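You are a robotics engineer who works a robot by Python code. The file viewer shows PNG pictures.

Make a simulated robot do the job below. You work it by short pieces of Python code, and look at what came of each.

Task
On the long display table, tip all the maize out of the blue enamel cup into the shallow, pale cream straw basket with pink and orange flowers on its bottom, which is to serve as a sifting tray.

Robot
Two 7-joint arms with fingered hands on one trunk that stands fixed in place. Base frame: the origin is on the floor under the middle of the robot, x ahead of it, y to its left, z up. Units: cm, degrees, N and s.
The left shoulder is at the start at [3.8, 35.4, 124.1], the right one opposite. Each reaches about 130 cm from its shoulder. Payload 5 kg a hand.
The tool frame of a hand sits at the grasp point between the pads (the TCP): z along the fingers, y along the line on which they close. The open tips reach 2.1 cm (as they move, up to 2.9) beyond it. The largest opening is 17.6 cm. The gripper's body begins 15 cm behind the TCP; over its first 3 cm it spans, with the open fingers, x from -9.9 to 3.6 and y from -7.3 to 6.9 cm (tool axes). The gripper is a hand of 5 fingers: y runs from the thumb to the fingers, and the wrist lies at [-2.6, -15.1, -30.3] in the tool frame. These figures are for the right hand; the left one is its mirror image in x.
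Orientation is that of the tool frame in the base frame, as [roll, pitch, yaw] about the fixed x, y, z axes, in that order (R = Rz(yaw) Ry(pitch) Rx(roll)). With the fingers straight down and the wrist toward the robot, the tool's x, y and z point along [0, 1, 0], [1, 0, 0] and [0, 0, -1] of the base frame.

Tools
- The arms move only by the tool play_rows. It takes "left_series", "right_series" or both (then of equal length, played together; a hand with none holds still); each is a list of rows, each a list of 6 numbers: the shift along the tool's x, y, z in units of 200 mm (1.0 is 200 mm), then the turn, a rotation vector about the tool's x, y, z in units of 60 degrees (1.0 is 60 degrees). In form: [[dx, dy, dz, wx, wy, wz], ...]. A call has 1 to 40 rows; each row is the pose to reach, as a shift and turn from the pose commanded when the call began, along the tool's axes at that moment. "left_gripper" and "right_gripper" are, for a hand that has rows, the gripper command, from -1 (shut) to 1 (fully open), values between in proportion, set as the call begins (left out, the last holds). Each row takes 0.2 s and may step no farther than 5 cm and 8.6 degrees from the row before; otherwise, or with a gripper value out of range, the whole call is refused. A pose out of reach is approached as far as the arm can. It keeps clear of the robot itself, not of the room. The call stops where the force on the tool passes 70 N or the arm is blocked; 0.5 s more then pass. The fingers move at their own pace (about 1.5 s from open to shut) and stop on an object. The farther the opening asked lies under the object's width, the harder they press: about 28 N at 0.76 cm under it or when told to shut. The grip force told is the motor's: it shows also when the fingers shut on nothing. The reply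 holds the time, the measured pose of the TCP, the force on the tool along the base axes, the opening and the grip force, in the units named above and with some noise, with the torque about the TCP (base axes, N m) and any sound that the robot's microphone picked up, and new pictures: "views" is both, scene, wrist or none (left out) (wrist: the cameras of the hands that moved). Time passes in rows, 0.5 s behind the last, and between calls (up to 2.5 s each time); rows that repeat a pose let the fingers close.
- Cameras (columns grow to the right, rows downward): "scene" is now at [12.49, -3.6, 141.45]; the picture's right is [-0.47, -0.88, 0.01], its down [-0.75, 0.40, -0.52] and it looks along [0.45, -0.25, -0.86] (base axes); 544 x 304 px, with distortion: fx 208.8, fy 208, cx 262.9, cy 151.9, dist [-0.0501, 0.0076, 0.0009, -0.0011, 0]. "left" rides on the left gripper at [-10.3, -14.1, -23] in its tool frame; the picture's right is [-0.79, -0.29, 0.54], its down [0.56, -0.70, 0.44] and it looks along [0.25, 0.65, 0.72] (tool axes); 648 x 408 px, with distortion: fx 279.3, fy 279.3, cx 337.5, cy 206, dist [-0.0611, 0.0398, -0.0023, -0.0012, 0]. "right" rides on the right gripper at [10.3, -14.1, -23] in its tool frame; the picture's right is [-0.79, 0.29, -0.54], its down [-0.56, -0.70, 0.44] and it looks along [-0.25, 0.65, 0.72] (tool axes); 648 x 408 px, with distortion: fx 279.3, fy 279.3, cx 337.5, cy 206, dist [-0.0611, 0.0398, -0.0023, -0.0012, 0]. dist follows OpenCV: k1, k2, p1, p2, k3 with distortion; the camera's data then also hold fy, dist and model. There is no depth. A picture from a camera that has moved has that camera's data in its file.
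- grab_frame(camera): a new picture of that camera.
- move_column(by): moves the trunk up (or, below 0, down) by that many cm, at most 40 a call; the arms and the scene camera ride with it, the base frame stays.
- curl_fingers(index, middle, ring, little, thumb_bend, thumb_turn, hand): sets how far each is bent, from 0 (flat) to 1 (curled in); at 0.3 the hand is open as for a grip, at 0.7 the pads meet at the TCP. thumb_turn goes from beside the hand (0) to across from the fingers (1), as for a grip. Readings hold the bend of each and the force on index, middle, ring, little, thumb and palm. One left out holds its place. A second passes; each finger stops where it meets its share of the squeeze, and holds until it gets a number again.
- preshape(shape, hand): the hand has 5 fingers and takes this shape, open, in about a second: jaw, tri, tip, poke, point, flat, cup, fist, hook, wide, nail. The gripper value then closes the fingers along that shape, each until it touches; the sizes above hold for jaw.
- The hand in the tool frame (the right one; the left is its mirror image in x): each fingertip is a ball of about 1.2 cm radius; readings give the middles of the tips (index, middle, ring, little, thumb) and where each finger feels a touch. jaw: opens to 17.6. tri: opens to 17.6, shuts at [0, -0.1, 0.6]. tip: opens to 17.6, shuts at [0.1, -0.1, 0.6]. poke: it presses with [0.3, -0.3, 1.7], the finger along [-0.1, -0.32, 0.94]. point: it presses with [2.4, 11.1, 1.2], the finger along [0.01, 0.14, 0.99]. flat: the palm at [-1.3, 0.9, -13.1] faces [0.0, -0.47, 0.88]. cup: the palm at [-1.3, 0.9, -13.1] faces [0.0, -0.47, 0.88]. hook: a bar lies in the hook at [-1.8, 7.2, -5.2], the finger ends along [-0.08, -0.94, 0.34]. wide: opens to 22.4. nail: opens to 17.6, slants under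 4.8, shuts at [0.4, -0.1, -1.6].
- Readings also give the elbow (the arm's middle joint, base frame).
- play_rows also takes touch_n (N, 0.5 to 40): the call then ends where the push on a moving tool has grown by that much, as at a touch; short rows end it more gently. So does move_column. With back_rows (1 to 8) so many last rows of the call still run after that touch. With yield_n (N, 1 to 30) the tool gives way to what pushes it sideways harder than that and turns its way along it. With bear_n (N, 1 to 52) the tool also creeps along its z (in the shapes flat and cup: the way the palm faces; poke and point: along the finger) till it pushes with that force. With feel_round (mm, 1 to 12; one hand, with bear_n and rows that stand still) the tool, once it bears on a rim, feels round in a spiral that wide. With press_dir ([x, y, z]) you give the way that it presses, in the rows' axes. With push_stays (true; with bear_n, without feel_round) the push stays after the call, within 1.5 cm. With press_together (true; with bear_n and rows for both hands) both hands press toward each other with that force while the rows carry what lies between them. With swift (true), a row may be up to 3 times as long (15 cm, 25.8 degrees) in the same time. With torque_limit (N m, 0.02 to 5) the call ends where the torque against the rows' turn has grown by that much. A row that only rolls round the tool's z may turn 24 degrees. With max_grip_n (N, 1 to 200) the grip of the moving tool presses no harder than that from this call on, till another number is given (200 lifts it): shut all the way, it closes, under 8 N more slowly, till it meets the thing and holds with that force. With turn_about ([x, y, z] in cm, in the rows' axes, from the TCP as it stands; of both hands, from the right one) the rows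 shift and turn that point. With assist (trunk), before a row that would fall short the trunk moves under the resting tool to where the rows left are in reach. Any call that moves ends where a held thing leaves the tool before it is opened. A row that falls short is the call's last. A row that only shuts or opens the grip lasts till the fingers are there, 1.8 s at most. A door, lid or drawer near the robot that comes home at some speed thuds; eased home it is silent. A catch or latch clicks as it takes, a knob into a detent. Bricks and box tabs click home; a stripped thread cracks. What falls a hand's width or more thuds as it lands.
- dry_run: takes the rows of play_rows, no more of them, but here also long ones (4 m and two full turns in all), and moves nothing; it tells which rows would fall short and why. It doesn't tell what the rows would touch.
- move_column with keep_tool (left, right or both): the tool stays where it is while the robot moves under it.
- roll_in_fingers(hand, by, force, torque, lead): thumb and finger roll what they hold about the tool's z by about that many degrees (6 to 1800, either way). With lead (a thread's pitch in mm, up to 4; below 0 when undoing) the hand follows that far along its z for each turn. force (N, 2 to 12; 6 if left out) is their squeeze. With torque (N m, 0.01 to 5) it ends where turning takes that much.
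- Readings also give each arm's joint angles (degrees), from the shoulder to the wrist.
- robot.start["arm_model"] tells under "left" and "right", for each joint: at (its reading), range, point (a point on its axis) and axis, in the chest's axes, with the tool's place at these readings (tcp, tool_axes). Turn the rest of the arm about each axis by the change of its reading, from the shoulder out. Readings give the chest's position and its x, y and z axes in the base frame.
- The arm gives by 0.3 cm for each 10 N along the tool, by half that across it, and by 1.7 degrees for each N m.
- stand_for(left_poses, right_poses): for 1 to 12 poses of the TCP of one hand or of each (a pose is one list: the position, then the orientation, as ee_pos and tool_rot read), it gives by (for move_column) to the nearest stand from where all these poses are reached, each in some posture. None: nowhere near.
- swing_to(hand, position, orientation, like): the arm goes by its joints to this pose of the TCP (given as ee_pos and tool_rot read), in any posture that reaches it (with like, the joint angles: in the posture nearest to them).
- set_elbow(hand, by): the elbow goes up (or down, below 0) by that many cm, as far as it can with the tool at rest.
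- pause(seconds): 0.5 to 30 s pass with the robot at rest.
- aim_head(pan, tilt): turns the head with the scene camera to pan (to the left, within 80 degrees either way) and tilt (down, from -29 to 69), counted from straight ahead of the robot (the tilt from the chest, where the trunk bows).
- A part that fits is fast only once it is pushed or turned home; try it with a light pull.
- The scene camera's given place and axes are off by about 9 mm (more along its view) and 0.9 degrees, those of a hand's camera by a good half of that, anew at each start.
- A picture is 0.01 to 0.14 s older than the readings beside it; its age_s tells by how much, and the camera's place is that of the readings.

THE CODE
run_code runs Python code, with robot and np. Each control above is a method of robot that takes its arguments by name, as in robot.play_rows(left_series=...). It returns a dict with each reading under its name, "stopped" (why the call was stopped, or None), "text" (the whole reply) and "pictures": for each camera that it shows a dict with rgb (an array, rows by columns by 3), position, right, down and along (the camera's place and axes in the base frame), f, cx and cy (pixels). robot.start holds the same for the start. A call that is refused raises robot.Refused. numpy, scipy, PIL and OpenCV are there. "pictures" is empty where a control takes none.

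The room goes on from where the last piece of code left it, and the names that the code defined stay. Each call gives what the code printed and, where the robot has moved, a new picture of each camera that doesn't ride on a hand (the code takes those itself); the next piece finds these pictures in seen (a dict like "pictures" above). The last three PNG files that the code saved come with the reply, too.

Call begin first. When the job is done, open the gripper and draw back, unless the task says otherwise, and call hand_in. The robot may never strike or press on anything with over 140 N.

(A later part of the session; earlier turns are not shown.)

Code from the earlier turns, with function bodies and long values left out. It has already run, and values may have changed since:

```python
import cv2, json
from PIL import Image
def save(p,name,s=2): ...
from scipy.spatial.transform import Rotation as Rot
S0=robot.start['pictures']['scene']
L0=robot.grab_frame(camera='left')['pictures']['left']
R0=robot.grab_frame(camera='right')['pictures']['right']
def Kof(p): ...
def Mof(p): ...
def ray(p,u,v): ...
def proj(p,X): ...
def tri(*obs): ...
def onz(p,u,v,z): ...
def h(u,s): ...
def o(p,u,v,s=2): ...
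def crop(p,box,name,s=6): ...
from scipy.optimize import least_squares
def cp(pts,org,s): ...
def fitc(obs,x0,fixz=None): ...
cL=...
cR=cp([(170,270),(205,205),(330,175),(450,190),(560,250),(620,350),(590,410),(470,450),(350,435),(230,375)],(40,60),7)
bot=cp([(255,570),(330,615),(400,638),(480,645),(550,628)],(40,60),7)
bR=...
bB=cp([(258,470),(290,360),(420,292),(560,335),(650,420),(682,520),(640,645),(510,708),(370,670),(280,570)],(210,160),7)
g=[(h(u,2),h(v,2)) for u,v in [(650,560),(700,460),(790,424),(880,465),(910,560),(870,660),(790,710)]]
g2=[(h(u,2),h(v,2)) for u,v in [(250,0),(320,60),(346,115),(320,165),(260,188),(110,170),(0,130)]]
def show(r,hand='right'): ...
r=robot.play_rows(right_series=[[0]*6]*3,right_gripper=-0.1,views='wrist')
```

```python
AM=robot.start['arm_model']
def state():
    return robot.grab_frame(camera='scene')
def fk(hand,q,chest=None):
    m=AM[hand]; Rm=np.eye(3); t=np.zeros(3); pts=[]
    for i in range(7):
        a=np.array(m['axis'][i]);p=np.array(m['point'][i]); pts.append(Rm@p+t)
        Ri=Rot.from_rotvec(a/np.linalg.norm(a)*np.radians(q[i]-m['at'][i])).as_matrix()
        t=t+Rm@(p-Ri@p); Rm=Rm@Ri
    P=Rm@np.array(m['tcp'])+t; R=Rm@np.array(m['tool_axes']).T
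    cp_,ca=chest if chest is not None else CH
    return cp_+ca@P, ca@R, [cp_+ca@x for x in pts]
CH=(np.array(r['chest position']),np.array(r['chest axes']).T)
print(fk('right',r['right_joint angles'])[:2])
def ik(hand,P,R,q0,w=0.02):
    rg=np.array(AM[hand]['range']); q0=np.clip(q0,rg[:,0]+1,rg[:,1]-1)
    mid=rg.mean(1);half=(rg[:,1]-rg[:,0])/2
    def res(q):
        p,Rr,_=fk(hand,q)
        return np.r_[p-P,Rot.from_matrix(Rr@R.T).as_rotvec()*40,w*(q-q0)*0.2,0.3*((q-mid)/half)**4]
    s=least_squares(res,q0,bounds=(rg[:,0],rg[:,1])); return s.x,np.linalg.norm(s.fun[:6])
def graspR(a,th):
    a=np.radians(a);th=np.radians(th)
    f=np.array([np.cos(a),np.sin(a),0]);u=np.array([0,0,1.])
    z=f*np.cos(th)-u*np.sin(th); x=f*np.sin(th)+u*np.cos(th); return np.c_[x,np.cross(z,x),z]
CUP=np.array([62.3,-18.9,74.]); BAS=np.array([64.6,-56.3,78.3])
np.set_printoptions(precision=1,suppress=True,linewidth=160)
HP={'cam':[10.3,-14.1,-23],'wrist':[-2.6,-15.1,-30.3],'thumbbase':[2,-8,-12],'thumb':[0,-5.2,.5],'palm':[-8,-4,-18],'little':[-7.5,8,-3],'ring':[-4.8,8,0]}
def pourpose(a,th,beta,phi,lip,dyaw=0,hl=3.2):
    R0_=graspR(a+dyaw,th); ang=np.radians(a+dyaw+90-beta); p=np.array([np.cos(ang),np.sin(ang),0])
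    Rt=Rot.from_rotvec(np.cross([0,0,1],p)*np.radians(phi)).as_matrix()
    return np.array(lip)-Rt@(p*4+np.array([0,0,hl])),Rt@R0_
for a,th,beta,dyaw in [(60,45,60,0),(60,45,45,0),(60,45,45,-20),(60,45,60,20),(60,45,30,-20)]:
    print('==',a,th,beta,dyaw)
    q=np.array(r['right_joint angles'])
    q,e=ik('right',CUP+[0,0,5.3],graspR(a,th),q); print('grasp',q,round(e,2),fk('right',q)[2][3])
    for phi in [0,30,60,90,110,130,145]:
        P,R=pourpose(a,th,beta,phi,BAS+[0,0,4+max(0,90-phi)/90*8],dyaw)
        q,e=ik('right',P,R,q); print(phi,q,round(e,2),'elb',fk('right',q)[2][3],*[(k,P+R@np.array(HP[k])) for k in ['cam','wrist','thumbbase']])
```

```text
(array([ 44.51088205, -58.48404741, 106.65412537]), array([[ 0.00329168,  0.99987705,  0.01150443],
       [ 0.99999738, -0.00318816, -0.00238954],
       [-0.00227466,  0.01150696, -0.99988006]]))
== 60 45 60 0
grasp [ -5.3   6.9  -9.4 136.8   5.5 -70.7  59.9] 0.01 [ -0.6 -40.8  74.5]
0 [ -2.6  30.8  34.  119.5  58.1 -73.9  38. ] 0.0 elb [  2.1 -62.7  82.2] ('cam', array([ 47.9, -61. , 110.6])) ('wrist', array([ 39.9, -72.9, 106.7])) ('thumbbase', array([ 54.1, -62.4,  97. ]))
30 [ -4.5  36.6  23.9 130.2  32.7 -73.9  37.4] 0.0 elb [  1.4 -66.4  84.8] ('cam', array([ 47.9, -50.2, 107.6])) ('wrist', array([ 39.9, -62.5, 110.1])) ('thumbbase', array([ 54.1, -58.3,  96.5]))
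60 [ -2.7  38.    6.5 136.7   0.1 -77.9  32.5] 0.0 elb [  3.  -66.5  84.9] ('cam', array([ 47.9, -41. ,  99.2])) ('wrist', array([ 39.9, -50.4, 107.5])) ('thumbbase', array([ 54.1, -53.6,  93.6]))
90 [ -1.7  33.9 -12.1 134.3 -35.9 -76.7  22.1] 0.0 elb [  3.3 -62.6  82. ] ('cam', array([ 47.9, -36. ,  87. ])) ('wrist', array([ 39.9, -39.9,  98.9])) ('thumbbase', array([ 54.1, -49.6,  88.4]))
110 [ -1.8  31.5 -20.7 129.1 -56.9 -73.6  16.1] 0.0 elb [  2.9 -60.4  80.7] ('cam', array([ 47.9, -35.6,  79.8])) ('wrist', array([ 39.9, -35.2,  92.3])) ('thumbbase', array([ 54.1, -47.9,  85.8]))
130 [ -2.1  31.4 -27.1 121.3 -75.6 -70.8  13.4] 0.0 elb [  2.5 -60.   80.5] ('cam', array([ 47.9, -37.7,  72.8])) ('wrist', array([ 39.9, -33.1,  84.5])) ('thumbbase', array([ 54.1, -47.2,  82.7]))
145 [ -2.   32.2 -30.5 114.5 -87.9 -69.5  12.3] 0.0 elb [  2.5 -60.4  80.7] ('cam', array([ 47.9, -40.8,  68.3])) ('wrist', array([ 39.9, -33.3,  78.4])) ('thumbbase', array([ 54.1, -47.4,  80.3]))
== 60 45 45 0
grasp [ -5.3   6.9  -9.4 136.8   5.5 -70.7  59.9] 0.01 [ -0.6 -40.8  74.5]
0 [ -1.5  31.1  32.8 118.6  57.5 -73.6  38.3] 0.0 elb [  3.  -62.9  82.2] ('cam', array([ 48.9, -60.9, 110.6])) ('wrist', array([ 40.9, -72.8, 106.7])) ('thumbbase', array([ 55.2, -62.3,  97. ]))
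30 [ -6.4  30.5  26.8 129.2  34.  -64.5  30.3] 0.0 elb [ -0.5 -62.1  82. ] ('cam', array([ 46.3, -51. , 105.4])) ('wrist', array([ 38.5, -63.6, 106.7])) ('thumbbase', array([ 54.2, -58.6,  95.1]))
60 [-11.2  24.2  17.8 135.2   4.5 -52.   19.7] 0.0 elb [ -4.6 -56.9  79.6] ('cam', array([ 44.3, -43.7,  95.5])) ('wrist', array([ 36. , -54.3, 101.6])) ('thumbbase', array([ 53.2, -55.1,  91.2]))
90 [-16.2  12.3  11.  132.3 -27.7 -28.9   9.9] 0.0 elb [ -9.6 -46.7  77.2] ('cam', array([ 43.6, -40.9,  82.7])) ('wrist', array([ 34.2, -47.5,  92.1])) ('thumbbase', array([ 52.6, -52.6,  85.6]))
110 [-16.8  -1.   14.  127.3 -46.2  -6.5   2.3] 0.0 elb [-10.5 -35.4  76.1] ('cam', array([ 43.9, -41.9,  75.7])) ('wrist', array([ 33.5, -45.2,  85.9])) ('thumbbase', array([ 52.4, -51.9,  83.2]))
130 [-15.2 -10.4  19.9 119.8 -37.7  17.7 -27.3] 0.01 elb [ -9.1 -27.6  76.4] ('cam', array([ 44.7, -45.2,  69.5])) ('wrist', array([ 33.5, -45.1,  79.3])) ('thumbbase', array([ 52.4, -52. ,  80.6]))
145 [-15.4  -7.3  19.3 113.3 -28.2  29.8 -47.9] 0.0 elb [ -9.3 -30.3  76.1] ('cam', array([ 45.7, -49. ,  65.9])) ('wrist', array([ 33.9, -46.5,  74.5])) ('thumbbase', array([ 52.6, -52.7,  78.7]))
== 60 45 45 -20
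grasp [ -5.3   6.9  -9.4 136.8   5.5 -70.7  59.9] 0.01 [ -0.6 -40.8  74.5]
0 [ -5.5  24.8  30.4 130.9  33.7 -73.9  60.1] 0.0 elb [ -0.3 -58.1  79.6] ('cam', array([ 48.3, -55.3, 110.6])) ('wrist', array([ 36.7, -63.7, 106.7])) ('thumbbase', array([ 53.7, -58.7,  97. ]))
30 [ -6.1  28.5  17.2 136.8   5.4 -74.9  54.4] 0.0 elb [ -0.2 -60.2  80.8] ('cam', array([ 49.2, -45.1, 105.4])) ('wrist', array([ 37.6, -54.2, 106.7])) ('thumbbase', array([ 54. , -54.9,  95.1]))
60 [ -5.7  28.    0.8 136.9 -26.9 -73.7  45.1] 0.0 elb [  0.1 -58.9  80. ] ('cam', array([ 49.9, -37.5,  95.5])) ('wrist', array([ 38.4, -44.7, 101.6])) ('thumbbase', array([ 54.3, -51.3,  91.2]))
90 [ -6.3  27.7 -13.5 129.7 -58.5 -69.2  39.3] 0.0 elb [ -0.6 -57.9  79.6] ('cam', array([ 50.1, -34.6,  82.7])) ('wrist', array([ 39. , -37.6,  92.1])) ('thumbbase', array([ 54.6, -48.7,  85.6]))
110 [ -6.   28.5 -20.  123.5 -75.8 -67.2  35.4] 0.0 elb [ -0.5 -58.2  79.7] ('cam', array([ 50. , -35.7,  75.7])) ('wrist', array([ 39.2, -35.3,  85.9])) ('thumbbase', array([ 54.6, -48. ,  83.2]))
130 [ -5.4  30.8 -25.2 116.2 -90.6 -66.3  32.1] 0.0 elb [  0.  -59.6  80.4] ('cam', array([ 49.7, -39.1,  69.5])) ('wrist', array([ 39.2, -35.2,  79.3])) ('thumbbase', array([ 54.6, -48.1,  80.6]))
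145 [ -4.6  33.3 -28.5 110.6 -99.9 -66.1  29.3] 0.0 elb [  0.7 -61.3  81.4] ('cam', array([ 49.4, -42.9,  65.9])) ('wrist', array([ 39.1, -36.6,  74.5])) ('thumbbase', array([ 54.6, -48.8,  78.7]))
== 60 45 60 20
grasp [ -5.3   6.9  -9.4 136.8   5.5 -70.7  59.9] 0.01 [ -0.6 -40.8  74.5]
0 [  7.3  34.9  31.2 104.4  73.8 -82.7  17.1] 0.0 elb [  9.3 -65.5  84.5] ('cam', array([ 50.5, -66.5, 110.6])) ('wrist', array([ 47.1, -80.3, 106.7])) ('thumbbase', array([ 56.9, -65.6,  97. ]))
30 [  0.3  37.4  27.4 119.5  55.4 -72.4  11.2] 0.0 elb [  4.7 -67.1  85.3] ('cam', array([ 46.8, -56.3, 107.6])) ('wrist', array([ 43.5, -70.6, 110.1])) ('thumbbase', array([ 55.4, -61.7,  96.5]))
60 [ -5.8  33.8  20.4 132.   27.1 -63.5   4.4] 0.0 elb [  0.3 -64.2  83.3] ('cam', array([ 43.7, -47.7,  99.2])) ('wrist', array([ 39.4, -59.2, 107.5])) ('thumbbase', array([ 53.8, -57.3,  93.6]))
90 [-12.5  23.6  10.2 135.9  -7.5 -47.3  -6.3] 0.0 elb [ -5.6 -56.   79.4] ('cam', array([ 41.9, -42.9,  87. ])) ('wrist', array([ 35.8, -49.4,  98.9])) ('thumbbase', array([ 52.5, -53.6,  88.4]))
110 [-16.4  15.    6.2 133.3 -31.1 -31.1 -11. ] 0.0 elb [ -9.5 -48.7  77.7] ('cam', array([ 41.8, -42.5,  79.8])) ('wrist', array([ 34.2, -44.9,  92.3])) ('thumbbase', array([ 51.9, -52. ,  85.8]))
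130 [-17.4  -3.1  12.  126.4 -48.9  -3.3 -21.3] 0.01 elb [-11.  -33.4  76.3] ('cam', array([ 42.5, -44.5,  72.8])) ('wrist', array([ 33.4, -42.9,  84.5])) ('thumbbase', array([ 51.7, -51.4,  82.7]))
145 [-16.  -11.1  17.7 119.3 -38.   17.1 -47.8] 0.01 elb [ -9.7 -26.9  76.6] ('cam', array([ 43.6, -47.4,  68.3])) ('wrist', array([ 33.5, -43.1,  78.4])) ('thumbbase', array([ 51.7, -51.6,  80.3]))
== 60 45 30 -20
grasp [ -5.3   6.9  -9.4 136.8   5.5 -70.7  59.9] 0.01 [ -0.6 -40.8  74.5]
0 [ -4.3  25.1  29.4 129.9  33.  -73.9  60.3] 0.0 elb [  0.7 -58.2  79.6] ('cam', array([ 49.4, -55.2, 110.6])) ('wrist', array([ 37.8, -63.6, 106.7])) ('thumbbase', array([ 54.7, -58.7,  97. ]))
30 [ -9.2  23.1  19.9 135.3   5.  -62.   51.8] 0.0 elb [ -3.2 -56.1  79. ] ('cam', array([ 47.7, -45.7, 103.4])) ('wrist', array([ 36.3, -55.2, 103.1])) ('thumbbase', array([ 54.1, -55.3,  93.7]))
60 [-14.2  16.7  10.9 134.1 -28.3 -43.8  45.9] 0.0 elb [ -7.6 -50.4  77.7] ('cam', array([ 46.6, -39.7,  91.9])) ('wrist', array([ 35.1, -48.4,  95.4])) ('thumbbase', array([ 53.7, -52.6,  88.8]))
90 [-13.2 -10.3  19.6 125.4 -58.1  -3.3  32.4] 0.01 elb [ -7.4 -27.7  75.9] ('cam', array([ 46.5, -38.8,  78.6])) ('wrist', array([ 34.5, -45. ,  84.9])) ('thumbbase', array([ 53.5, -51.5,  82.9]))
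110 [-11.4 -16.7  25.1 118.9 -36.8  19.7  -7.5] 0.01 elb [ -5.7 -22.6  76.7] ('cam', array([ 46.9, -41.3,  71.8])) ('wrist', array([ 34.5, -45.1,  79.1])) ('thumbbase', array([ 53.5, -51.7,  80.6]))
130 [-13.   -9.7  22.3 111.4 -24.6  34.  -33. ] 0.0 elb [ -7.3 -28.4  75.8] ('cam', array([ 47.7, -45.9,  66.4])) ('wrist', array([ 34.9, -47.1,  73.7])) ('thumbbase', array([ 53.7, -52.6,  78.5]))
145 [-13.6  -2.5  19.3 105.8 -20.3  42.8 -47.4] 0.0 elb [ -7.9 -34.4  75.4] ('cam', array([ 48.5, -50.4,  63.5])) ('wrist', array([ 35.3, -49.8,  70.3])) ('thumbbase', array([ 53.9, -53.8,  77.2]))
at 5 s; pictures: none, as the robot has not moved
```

```python
from scipy.spatial.transform import Slerp
def meas(r,hand): return np.array(r[hand+'_ee_pos'],float),Rot.from_euler('xyz',r[hand+'_tool_rot'],degrees=True).as_matrix()
CMD={'right':(np.array([46.0,-58.5,106.0]),Rot.from_euler('xyz',[180,0.1,89.9],degrees=True).as_matrix()),'left':meas(r,'left')}
def rows_for(hand,poses):
    P0,R0_=CMD[hand]
    return [[float(v) for v in np.r_[R0_.T@(P-P0)/20,np.degrees(Rot.from_matrix(R0_.T@R).as_rotvec())/60]] for P,R in poses]
def interp(A,B,ds=2.0,da=4.0,ease=True):
    d=np.linalg.norm(B[0]-A[0]);rv=Rot.from_matrix(A[1].T@B[1]).as_rotvec();an=np.degrees(np.linalg.norm(rv))
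    n=max(1,int(np.ceil(max(d/ds,an/da)*(1.5 if ease else 1))))
    out=[]
    for i in range(1,n+1):
        t=i/n; s=t*t*(3-2*t) if ease else t
        out.append((A[0]+(B[0]-A[0])*s,A[1]@Rot.from_rotvec(rv*s).as_matrix()))
    return out
def play(hand,poses,**kw):
    global r
    for i in range(0,len(poses),40):
        ch=poses[i:i+40]
        r=robot.play_rows(**{hand+'_series':rows_for(hand,ch)},**kw)
        if r['stopped']:
            CMD[hand]=meas(r,hand); print('STOPPED',r['stopped']); return r
        CMD[hand]=ch[-1]
    m=meas(r,hand); print('err',(m[0]-CMD[hand][0]).round(2).tolist(),np.degrees(Rot.from_matrix(m[1]@CMD[hand][1].T).as_rotvec()).round(1).tolist())
    extra=[l for l in r['text'].split('\n') if not l.startswith(('left_','right_','clock','trunk','chest','head'))]
    if extra: print(extra)
    return r
def go(hand,P,R=None,ds=2.0,da=4.0,**kw):
    R=CMD[hand][1] if R is None else R
    return play(hand,interp(CMD[hand],(np.array(P,float),R),ds,da),**kw)
r=robot.curl_fingers(hand='right',ring=0.3,little=0.3); show(r)
r=robot.curl_fingers(hand='right',index=0.56,middle=0.56,thumb_bend=0.56); show(r)
r=robot.curl_fingers(hand='right',index=0.43,middle=0.43,thumb_bend=0.40,ring=0.38,little=0.38); show(r)
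RG=graspR(60,45); PG=CUP+[0,0,5.3]
pre=(PG-15*RG[:,2]+[0,0,2],RG)
ps=interp(CMD['right'],pre,3,6)
print(len(ps)); print(robot.dry_run(right_series=rows_for('right',ps+[(PG,RG)]))['text'])
```

```text
stop None | pos [45.92, -58.4, 106.08] rot [-179.8, 0.2, 89.9] F [-0.4, 0.3, -0.1] T [-0.01, -0.01, 0.05] open 9.07 grip 0.1
   bend [0.52, 0.52, 0.87, 0.89, 0.52, 1.0] ff [0.0, 0.1, 0.1, 0.1, 0.1, 0.0] q [-1.7, 62.4, 46.7, 142.3, 77.4, -105.5, 31.0] elbow [3.96, -80.78, 103.15]
   tips [[1.49, 5.24, 0.67], [-1.57, 5.29, 0.71], [-4.71, -0.78, -7.39], [-6.67, -1.25, -8.78], [0.13, -5.24, 0.55]]
stop None | pos [45.92, -58.39, 106.08] rot [-179.8, 0.2, 90.0] F [-0.7, -0.4, -0.3] T [0.02, 0.01, -0.01] open 7.37 grip 0.0
   bend [0.56, 0.56, 0.77, 0.79, 0.55, 1.0] ff [0.0, 0.0, 0.0, 0.0, 0.0, 0.0] q [-1.7, 62.5, 46.6, 142.3, 77.4, -105.5, 30.9] elbow [3.96, -80.78, 103.15]
   tips [[1.12, 4.31, 0.67], [-1.86, 4.43, 0.69], [-4.71, 1.41, -4.48], [-6.69, 0.66, -6.38], [0.14, -4.45, 0.46]]
stop None | pos [45.92, -58.4, 106.08] rot [-179.8, 0.2, 89.9] F [-0.1, 0.0, -0.4] T [0.01, 0.04, -0.01] open 13.68 grip 0.1
   bend [0.43, 0.43, 0.65, 0.75, 0.42, 1.0] ff [0.0, 0.0, 0.1, 0.0, 0.0, 0.0] q [-1.7, 62.4, 46.7, 142.3, 77.4, -105.5, 31.0] elbow [3.96, -80.78, 103.15]
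   tips [[1.0, 7.22, 0.64], [-1.94, 7.28, 0.71], [-4.65, 4.18, -2.41], [-6.74, 1.19, -4.9], [-0.36, -8.01, 0.58]]
18
right hand would fall short: row 6, 7, 8, 9, 10, 11, 12, 13, 14, 15, 16, 17, 18, 19 (row 6: joint 4 at its end (1 is at the shoulder); short by 2.6 cm and 4.0 degrees; another posture of the arm reaches the last pose; with assist the robot looks for a place from which the rows are in reach)
right fingertips at the last pose, as now bent (base frame): [[69.1, -21.5, 79.4], [68.1, -23.3, 77.4], [63.4, -25.4, 77.6], [59.1, -26.7, 78.0], [55.4, -14.9, 78.6]]
at 9 s; pictures: scene
```

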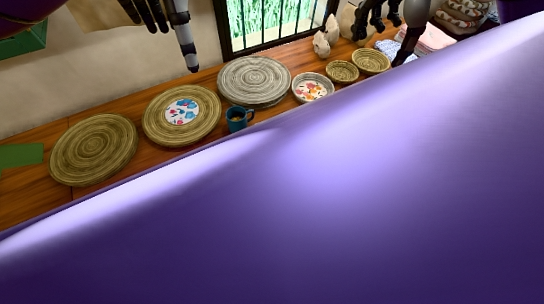

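```python
r=robot.preshape(shape='jaw',hand='right'); show(r)
r=robot.aim_head(pan=-10,tilt=10); save(r['pictures']['scene'],'a.png',2)
r=robot.aim_head(pan=-55,tilt=25); save(r['pictures']['scene'],'b.png',2)
r=robot.aim_head(pan=-30,tilt=45); save(r['pictures']['scene'],'c.png',2); show(r)
```

```text
stop None | pos [45.93, -58.4, 106.07] rot [-179.8, 0.1, 90.0] F [-0.5, 1.3, -0.3] T [-0.04, 0.04, 0.02] open 16.8 grip 0.0
   bend [0.31, 0.3, 0.31, 0.34, 0.32, 0.97] ff [0.1, 0.1, 0.1, 0.0, 0.1, 0.1] q [-1.7, 62.4, 46.7, 142.3, 77.4, -105.4, 30.9] elbow [3.96, -80.78, 103.15]
   tips [[1.07, 9.95, 0.6], [-1.83, 9.97, 0.68], [-4.83, 10.04, 0.07], [-7.35, 9.29, -3.0], [0.02, -10.23, 0.4]]
stop None | pos [45.92, -58.39, 106.08] rot [-179.8, 0.2, 89.9] F [0.2, 0.3, 0.3] T [0.01, -0.01, -0.01] open 17.04 grip 0.0
   bend [0.3, 0.3, 0.3, 0.3, 0.32, 0.97] ff [0.0, 0.0, 0.0, 0.1, 0.1, 0.0] q [-1.7, 62.4, 46.7, 142.4, 77.4, -105.5, 31.0] elbow [3.96, -80.78, 103.15]
   tips [[1.06, 9.99, 0.63], [-1.83, 9.97, 0.68], [-4.87, 10.11, 0.19], [-7.48, 9.75, -3.21], [0.02, -10.23, 0.4]]
at 14 s; pictures: scene, a.png, b.png, c.png
```

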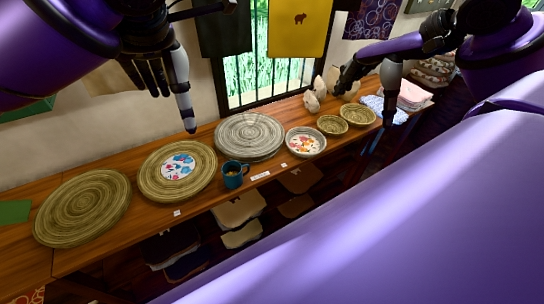

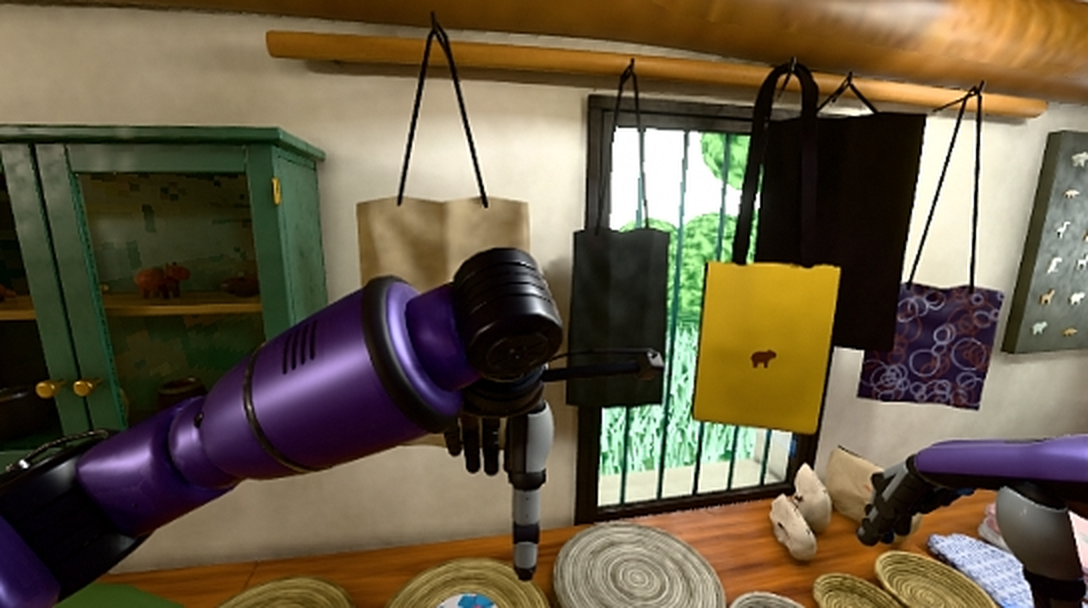

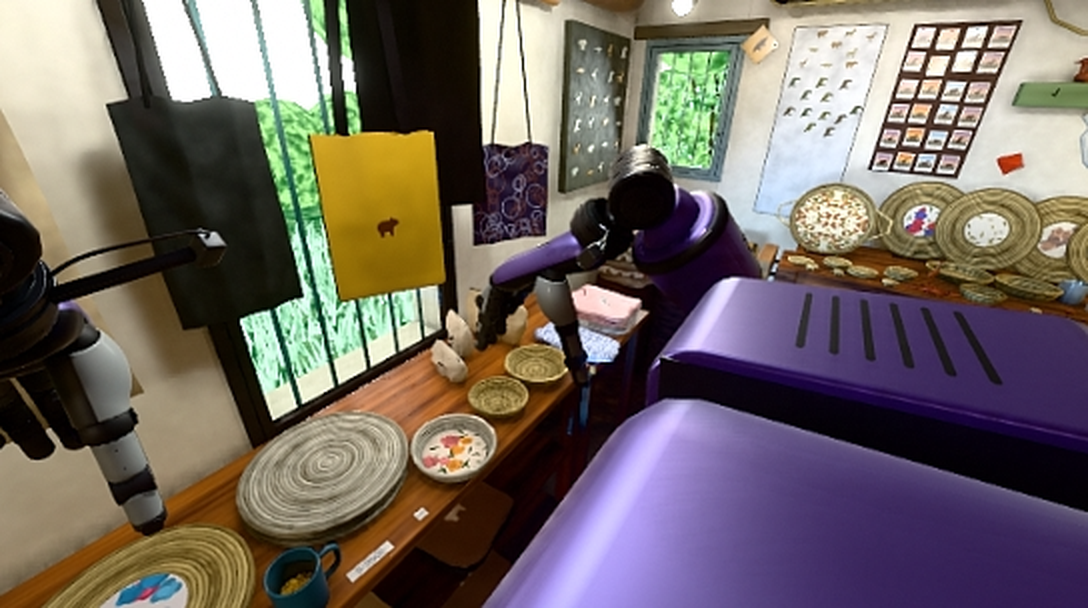

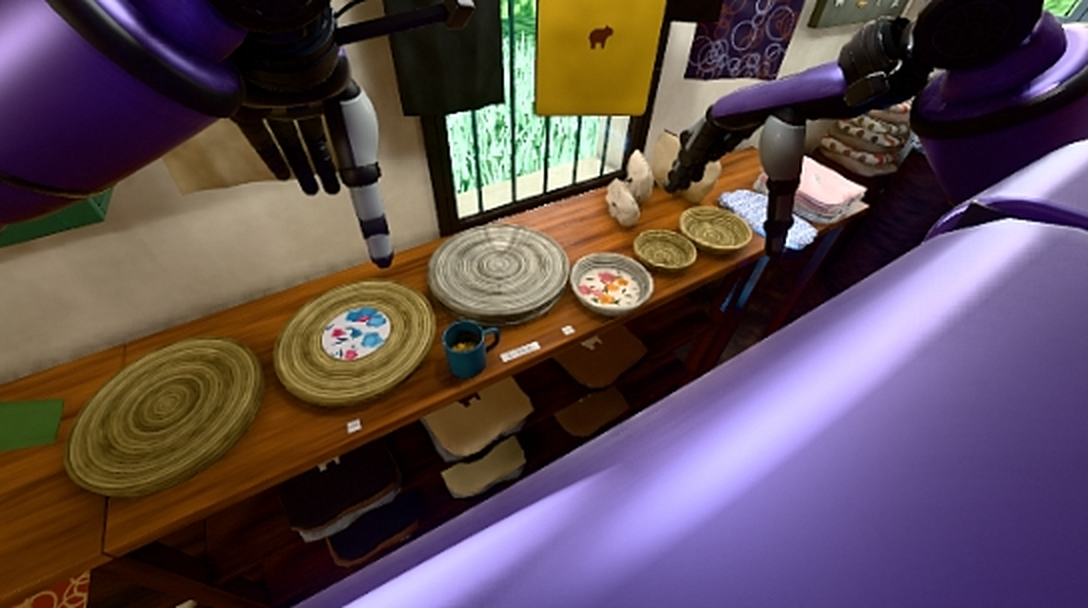

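```python
r=robot.move_column(by=14,keep_tool='both'); show(r); show(r,'left'); print(r['chest position'],r['chest axes'])
CH=(np.array(r['chest position']),np.array(r['chest axes']).T)
CMD['right']=meas(r,'right'); CMD['left']=meas(r,'left')
r=robot.play_rows(right_series=[[0]*6]*5,right_gripper=0.38); show(r)
ps=interp(CMD['right'],pre,3,6)
more=[(PG,RG),(PG+[0,0,10],RG)]+[pourpose(60,45,60,phi,BAS+[0,0,4+max(0,90-phi)/90*8]) for phi in [0,30,60,90,110,130,145]]
print(len(ps)); print(robot.dry_run(right_series=rows_for('right',ps+more))['text'])
```

```text
stop None | pos [46.0, -58.65, 105.91] rot [-179.8, 0.2, 89.9] F [0.1, 0.3, 0.1] T [0.04, 0.0, -0.03] open 17.04 grip 0.0
   bend [0.3, 0.3, 0.3, 0.3, 0.32, 0.97] ff [0.1, 0.0, 0.0, 0.0, 0.1, 0.0] q [-16.2, 48.5, 40.3, 144.0, 59.4, -96.2, 20.8] elbow [-4.27, -74.63, 107.32]
   tips [[1.06, 9.99, 0.63], [-1.83, 9.97, 0.68], [-4.87, 10.11, 0.19], [-7.48, 9.75, -3.21], [0.02, -10.23, 0.4]]
stop None | pos [65.75, -8.56, 110.46] rot [180.0, 0.0, 90.0] F [0.6, -0.9, 0.1] T [0.01, 0.03, 0.01] open 17.58 grip 0.1
   bend [0.3, 0.3, 0.3, 0.3, 0.3, 0.97] ff [0.0, 0.1, 0.1, 0.0, 0.1, 0.1] q [78.8, 7.4, -74.3, 108.6, 42.8, -108.5, 85.8] elbow [51.63, 38.19, 128.42]
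   tips [[-1.1, 9.98, 0.59], [1.9, 10.04, 0.69], [4.77, 10.07, -0.02], [7.48, 9.81, -3.19], [-0.02, -10.09, 0.42]]
[2.46, 0.01, 137.96] [[0.9994, 0.0, -0.0339], [0.0, 1.0, 0.0002], [0.0339, -0.0002, 0.9994]]
stop None | pos [46.0, -58.63, 105.96] rot [-179.8, 0.2, 89.9] F [-0.3, -0.5, -0.2] T [0.0, -0.04, 0.0] open 12.12 grip 0.1
   bend [0.42, 0.42, 0.42, 0.42, 0.42, 0.99] ff [0.0, 0.1, 0.0, 0.1, 0.1, 0.0] q [-16.1, 48.5, 40.4, 144.0, 59.4, -96.2, 20.8] elbow [-4.27, -74.63, 107.32]
   tips [[1.19, 7.35, 0.71], [-1.87, 7.28, 0.68], [-4.82, 7.43, 0.0], [-7.57, 7.6, -2.3], [0.02, -7.41, 0.45]]
18
right hand would fall short: row 8, 9, 10 (row 8: joint 4 at its end (1 is at the shoulder); short by 2.9 cm and 4.0 degrees; another posture of the arm reaches the last pose; with assist the robot looks for a place from which the rows are in reach)
right fingertips at the last pose, as now bent (base frame): [[71.5, -52.5, 88.6], [70.5, -52.2, 91.4], [69.3, -51.3, 93.9], [67.8, -48.8, 96.0], [58.4, -58.2, 85.3]]
at 19 s; pictures: scene
```

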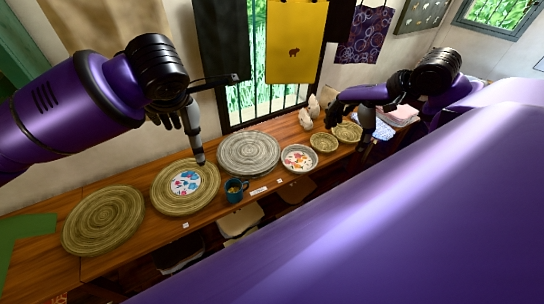

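```python
W=(np.array([60,-48,97.]),RG)
ps=interp(CMD['right'],W,2.5,5)+interp(W,pre,2.5,5)
t=robot.dry_run(right_series=rows_for('right',ps))['text']; print(len(ps),t)
if 'fall short' not in t:
    play('right',ps); show(r)
    R1=robot.grab_frame(camera='right')['pictures']['right']; L1=robot.grab_frame(camera='left')['pictures']['left']
    save(R1,'right.png');save(L1,'left.png')
```

```text
30 every row is in reach
right fingertips at the last pose, as now bent (base frame): [[63.9, -30.5, 92.3], [62.9, -32.4, 90.2], [61.7, -34.6, 88.6], [60.2, -37.8, 88.4], [50.8, -24.0, 91.7]]
err [-0.14, -0.01, 0.14] [-0.2, 0.0, -0.2]
["right joints allow a turn about the tool's z of: [50.0, -330.0]"]
stop None | pos [56.86, -28.1, 92.05] rot [179.9, -44.8, 59.9] F [0.4, -0.2, -0.8] T [0.03, -0.01, 0.05] open 12.13 grip 0.1
   bend [0.42, 0.42, 0.43, 0.42, 0.42, 0.99] ff [0.0, 0.1, 0.0, 0.0, 0.0, 0.1] q [-18.2, 13.9, 2.0, 141.7, 17.4, -64.9, 57.2] elbow [-10.31, -47.47, 91.19]
   tips [[1.19, 7.35, 0.71], [-1.87, 7.28, 0.68], [-4.78, 7.43, 0.09], [-7.57, 7.6, -2.3], [0.02, -7.41, 0.45]]
at 25 s; pictures: scene, right.png, left.png
```

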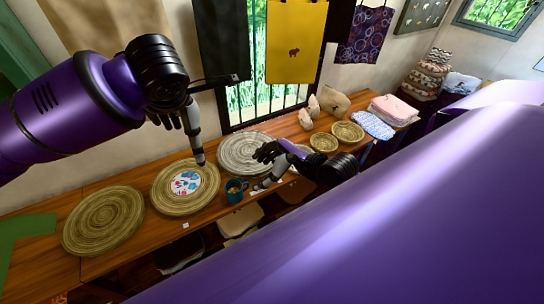

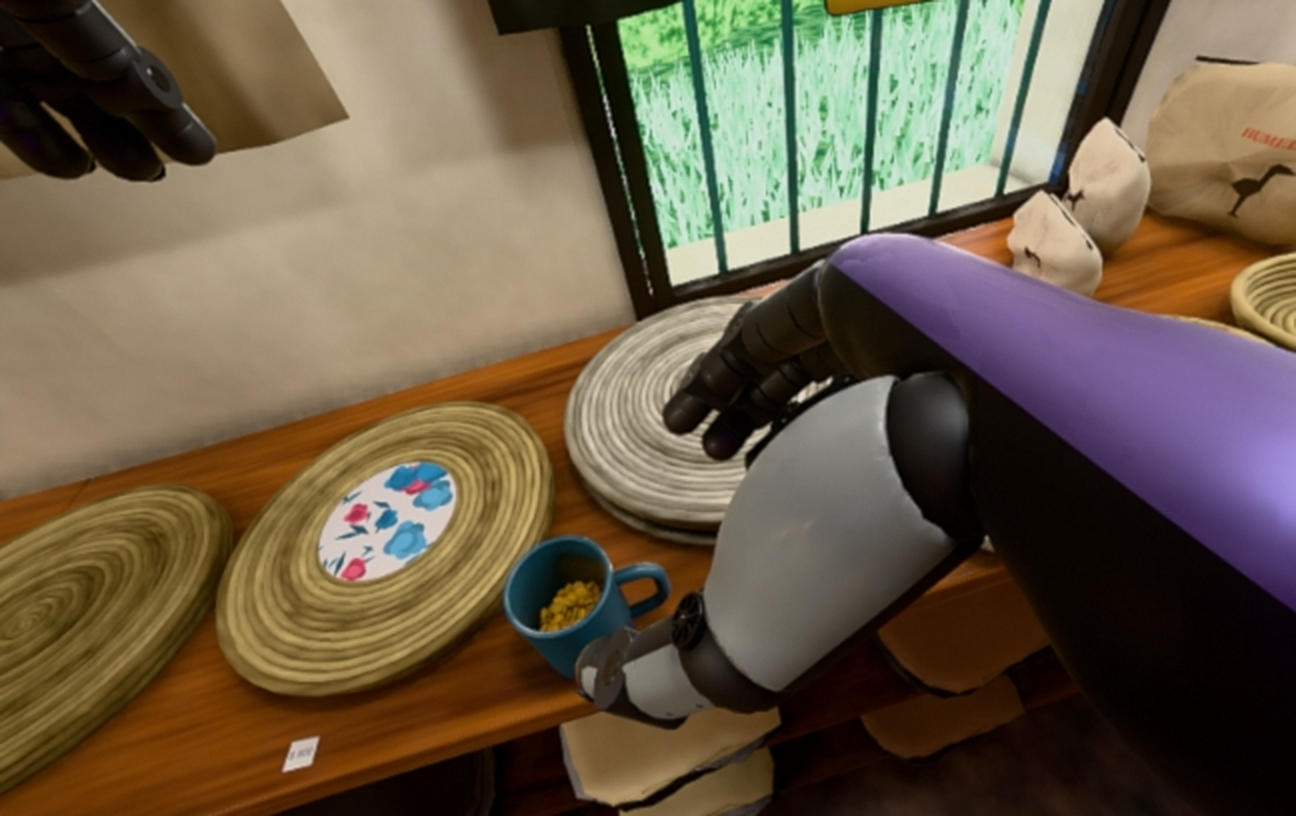

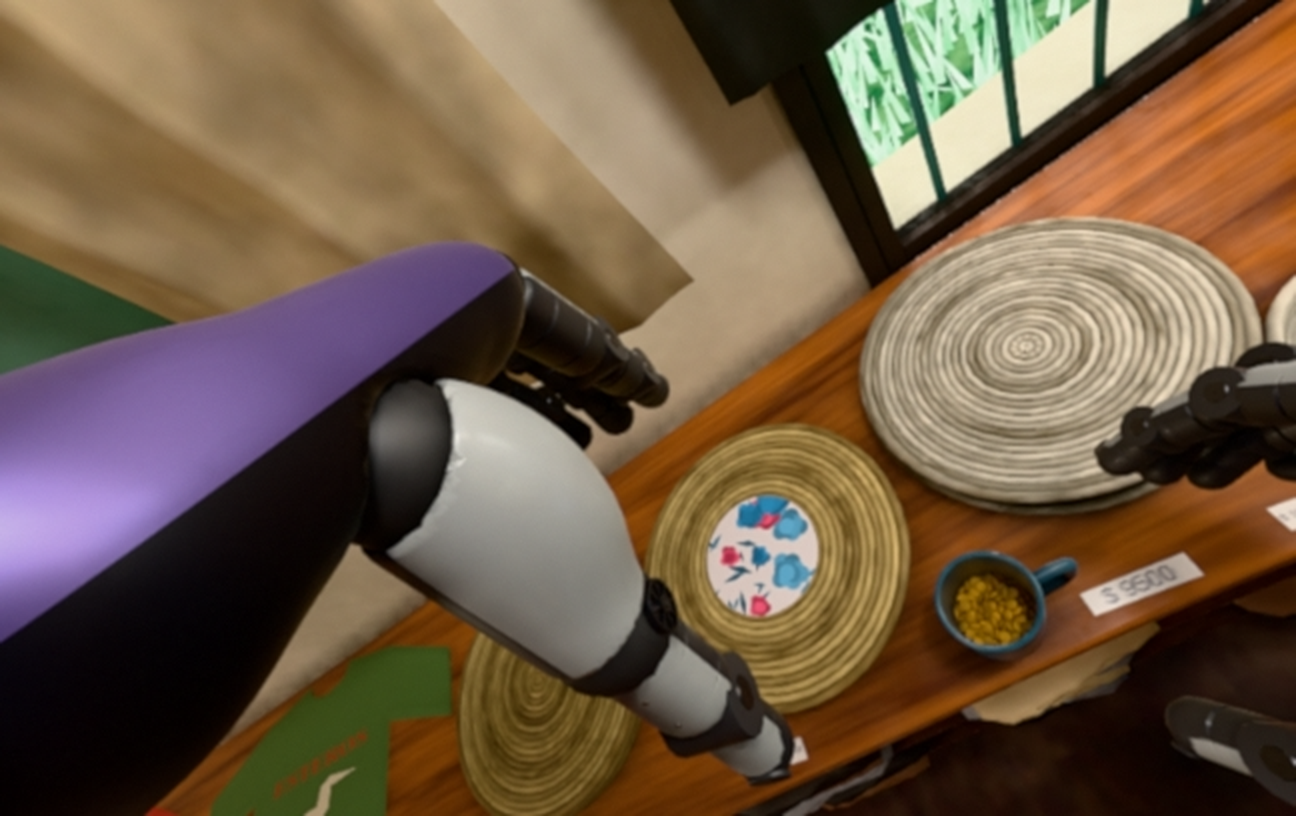

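```python
from PIL import ImageDraw
def circ(c,rad,R=np.eye(3),n=40):
    t=np.linspace(0,2*np.pi,n); return np.array(c)+(R@np.array([rad*np.cos(t),rad*np.sin(t),0*t])).T
def tips(r,hand='right'):
    P,R=meas(r,hand); return P+np.array(r[hand+'_fingertips'])@R.T
def overlay(p,name,box=None,s=4,lines=(),balls=()):
    im=Image.fromarray(p['rgb'].astype(np.uint8)); box=box or (0,0,im.width,im.height)
    im=im.crop(box); im=im.resize((im.width*s,im.height*s),Image.BICUBIC); d=ImageDraw.Draw(im)
    f=lambda X:((proj(p,X)-box[:2]+.5)*s-.5)
    for L in lines: d.line([tuple(x) for x in f(L)],fill=(255,0,0),width=1)
    for B in balls:
        u,v=f(B)[0]; rr=1.2*p['f']/((B-p['position'])@p['along'])*s; d.ellipse([u-rr,v-rr,u+rr,v+rr],outline=(0,255,0))
    im.save(name)
ls=[circ([62.25,-19,82.45],4),circ([62.25,-19,74],4)]
overlay(R1,'a.png',(220,170,420,380),5,ls,tips(r))
overlay(L1,'b.png',(448,190,648,400),5,ls,tips(r))
S1=seen['scene']
overlay(S1,'c.png',(200,120,350,220),8,ls+[circ(BAS,9.4)],tips(r))
```

```text
at 25 s; pictures: a.png, b.png, c.png
```

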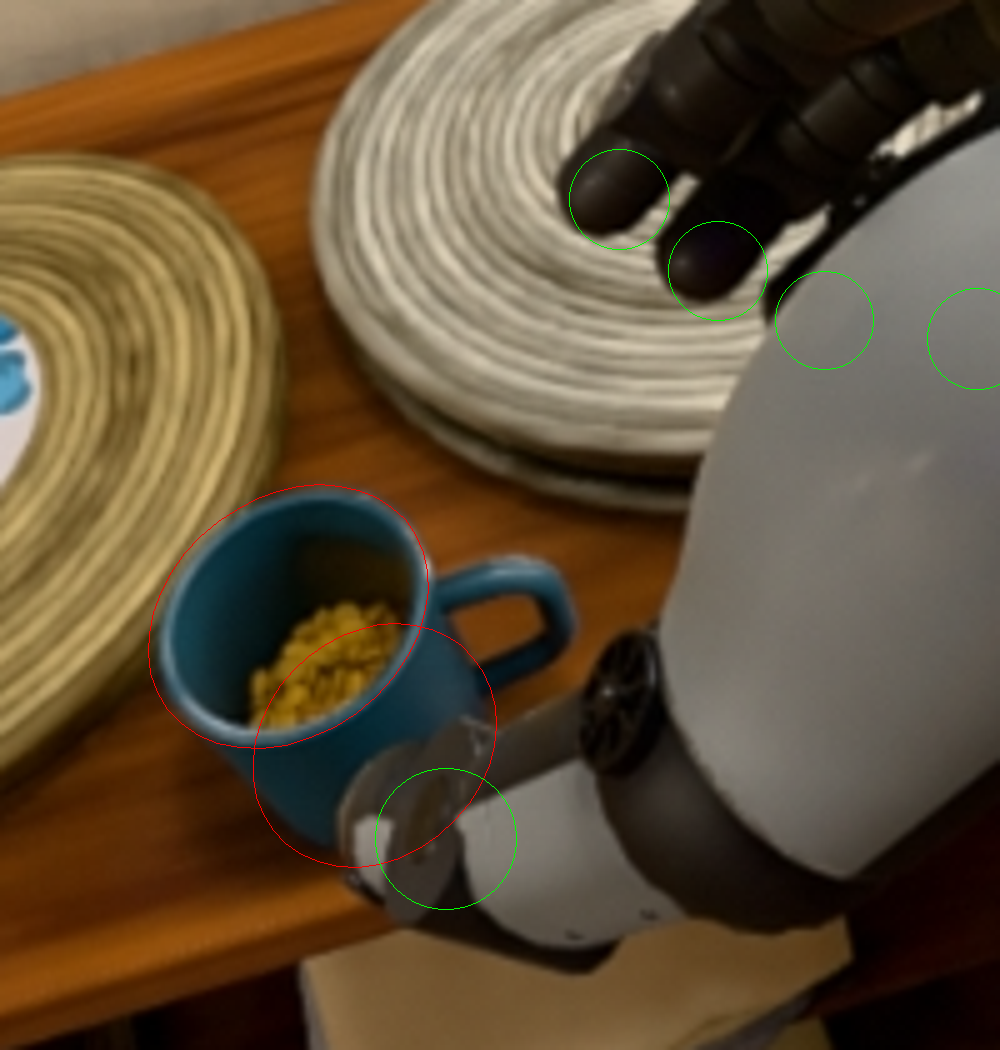

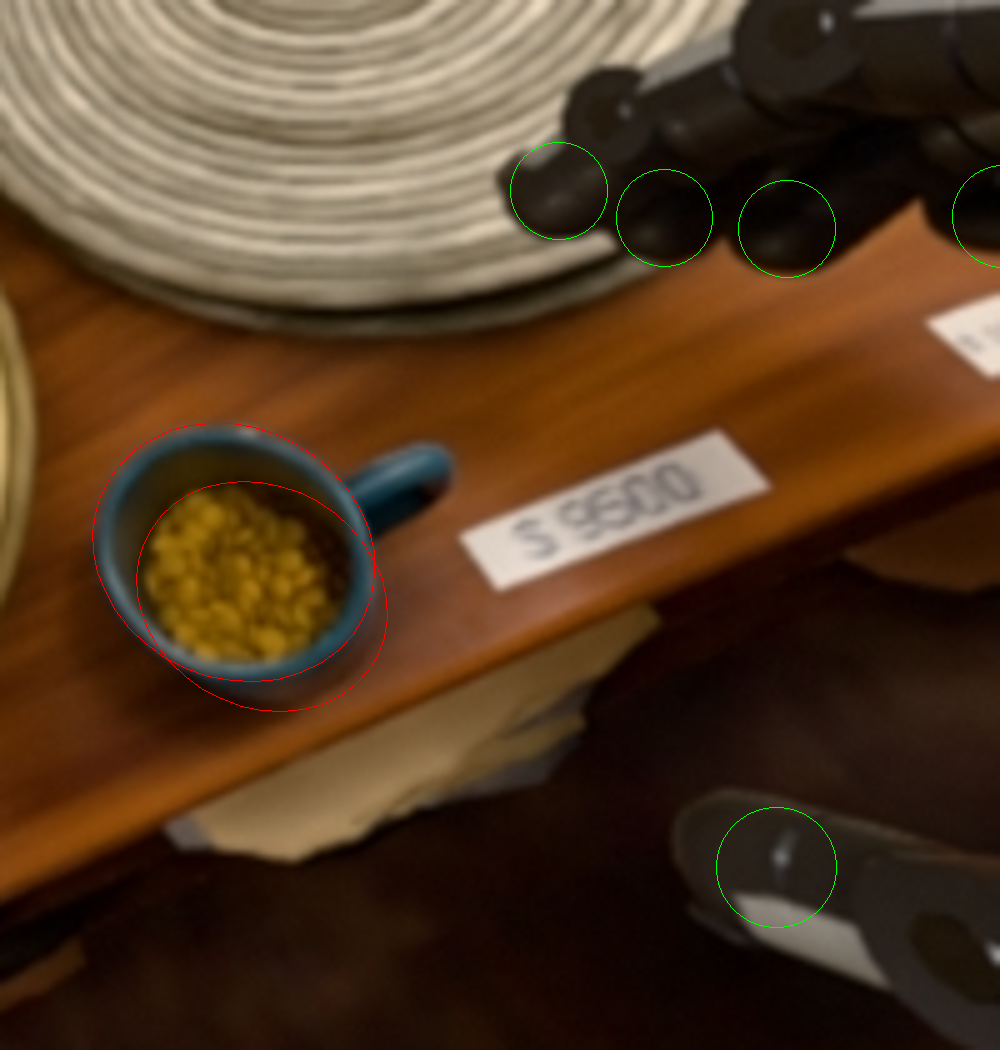

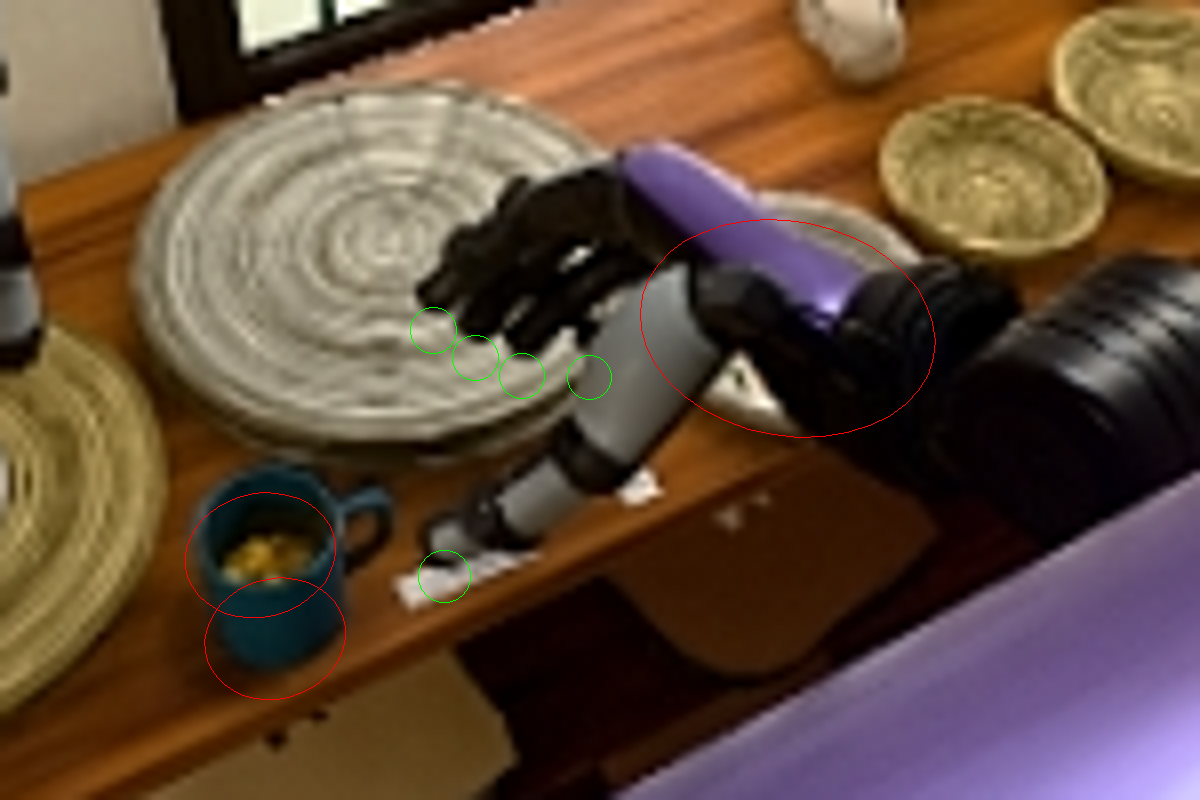

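```python
for q in [(100,255),(250,320),(400,337),(550,305)]:
    print('lower plate',onz(L1,*cp([q],(448,190),5)[0],75.3))
CUP=np.array([62.3,-19.2,74.]); fdir=np.array([.5,.866,0])
PG=CUP+[0,0,5.5]-0.25*fdir
r=robot.play_rows(right_series=[[0]*6]*3,right_gripper=0.24)
go('right',PG-5*RG[:,2]+[0,0,0.5],ds=1.0,touch_n=4); show(r)
print(tips(r))
R2=robot.grab_frame(camera='right')['pictures']['right']; L2=robot.grab_frame(camera='left')['pictures']['left']
tg=PG+np.array(r['right_fingertips'])@RG.T; print(tg)
ls=[circ(CUP+[0,0,8.4],3.85)]
overlay(R2,'a.png',(220,150,420,360),5,ls,list(tips(r)))
overlay(L2,'b.png',(448,190,648,400),5,ls,list(tg))
```

```text
lower plate [ 75.7 -21.6  75.3]
lower plate [ 70.4 -24.6  75.3]
lower plate [ 67.3 -28.3  75.3]
lower plate [ 65.8 -32.7  75.3]
err [0.08, 0.18, 0.2] [-0.1, -0.0, -0.1]
["right joints allow a turn about the tool's z of: [50.0, -320.0]"]
stop None | pos [60.49, -22.3, 83.74] rot [179.9, -44.9, 60.0] F [0.7, -0.5, -0.7] T [0.02, -0.02, 0.02] open 10.9 grip 0.1
   bend [0.45, 0.45, 0.45, 0.45, 0.45, 0.99] ff [0.0, 0.1, 0.0, 0.0, 0.1, 0.0] q [-16.3, 12.8, -8.0, 130.7, 7.8, -54.8, 61.4] elbow [-8.67, -46.02, 90.66]
   tips [[1.08, 6.77, 0.71], [-1.92, 6.72, 0.7], [-4.79, 6.81, 0.04], [-7.5, 7.21, -2.14], [-0.05, -6.73, 0.5]]
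[[ 67.  -24.6  84. ]
 [ 65.9 -26.4  81.9]
 [ 64.7 -28.6  80.3]
 [ 63.3 -31.8  80. ]
 [ 54.8 -18.7  83.3]]
[[ 68.7 -21.7  79.8]
 [ 67.6 -23.5  77.6]
 [ 66.4 -25.7  76.1]
 [ 65.  -28.9  75.7]
 [ 56.5 -15.8  79.1]]
at 32 s; pictures: scene, a.png, b.png
```

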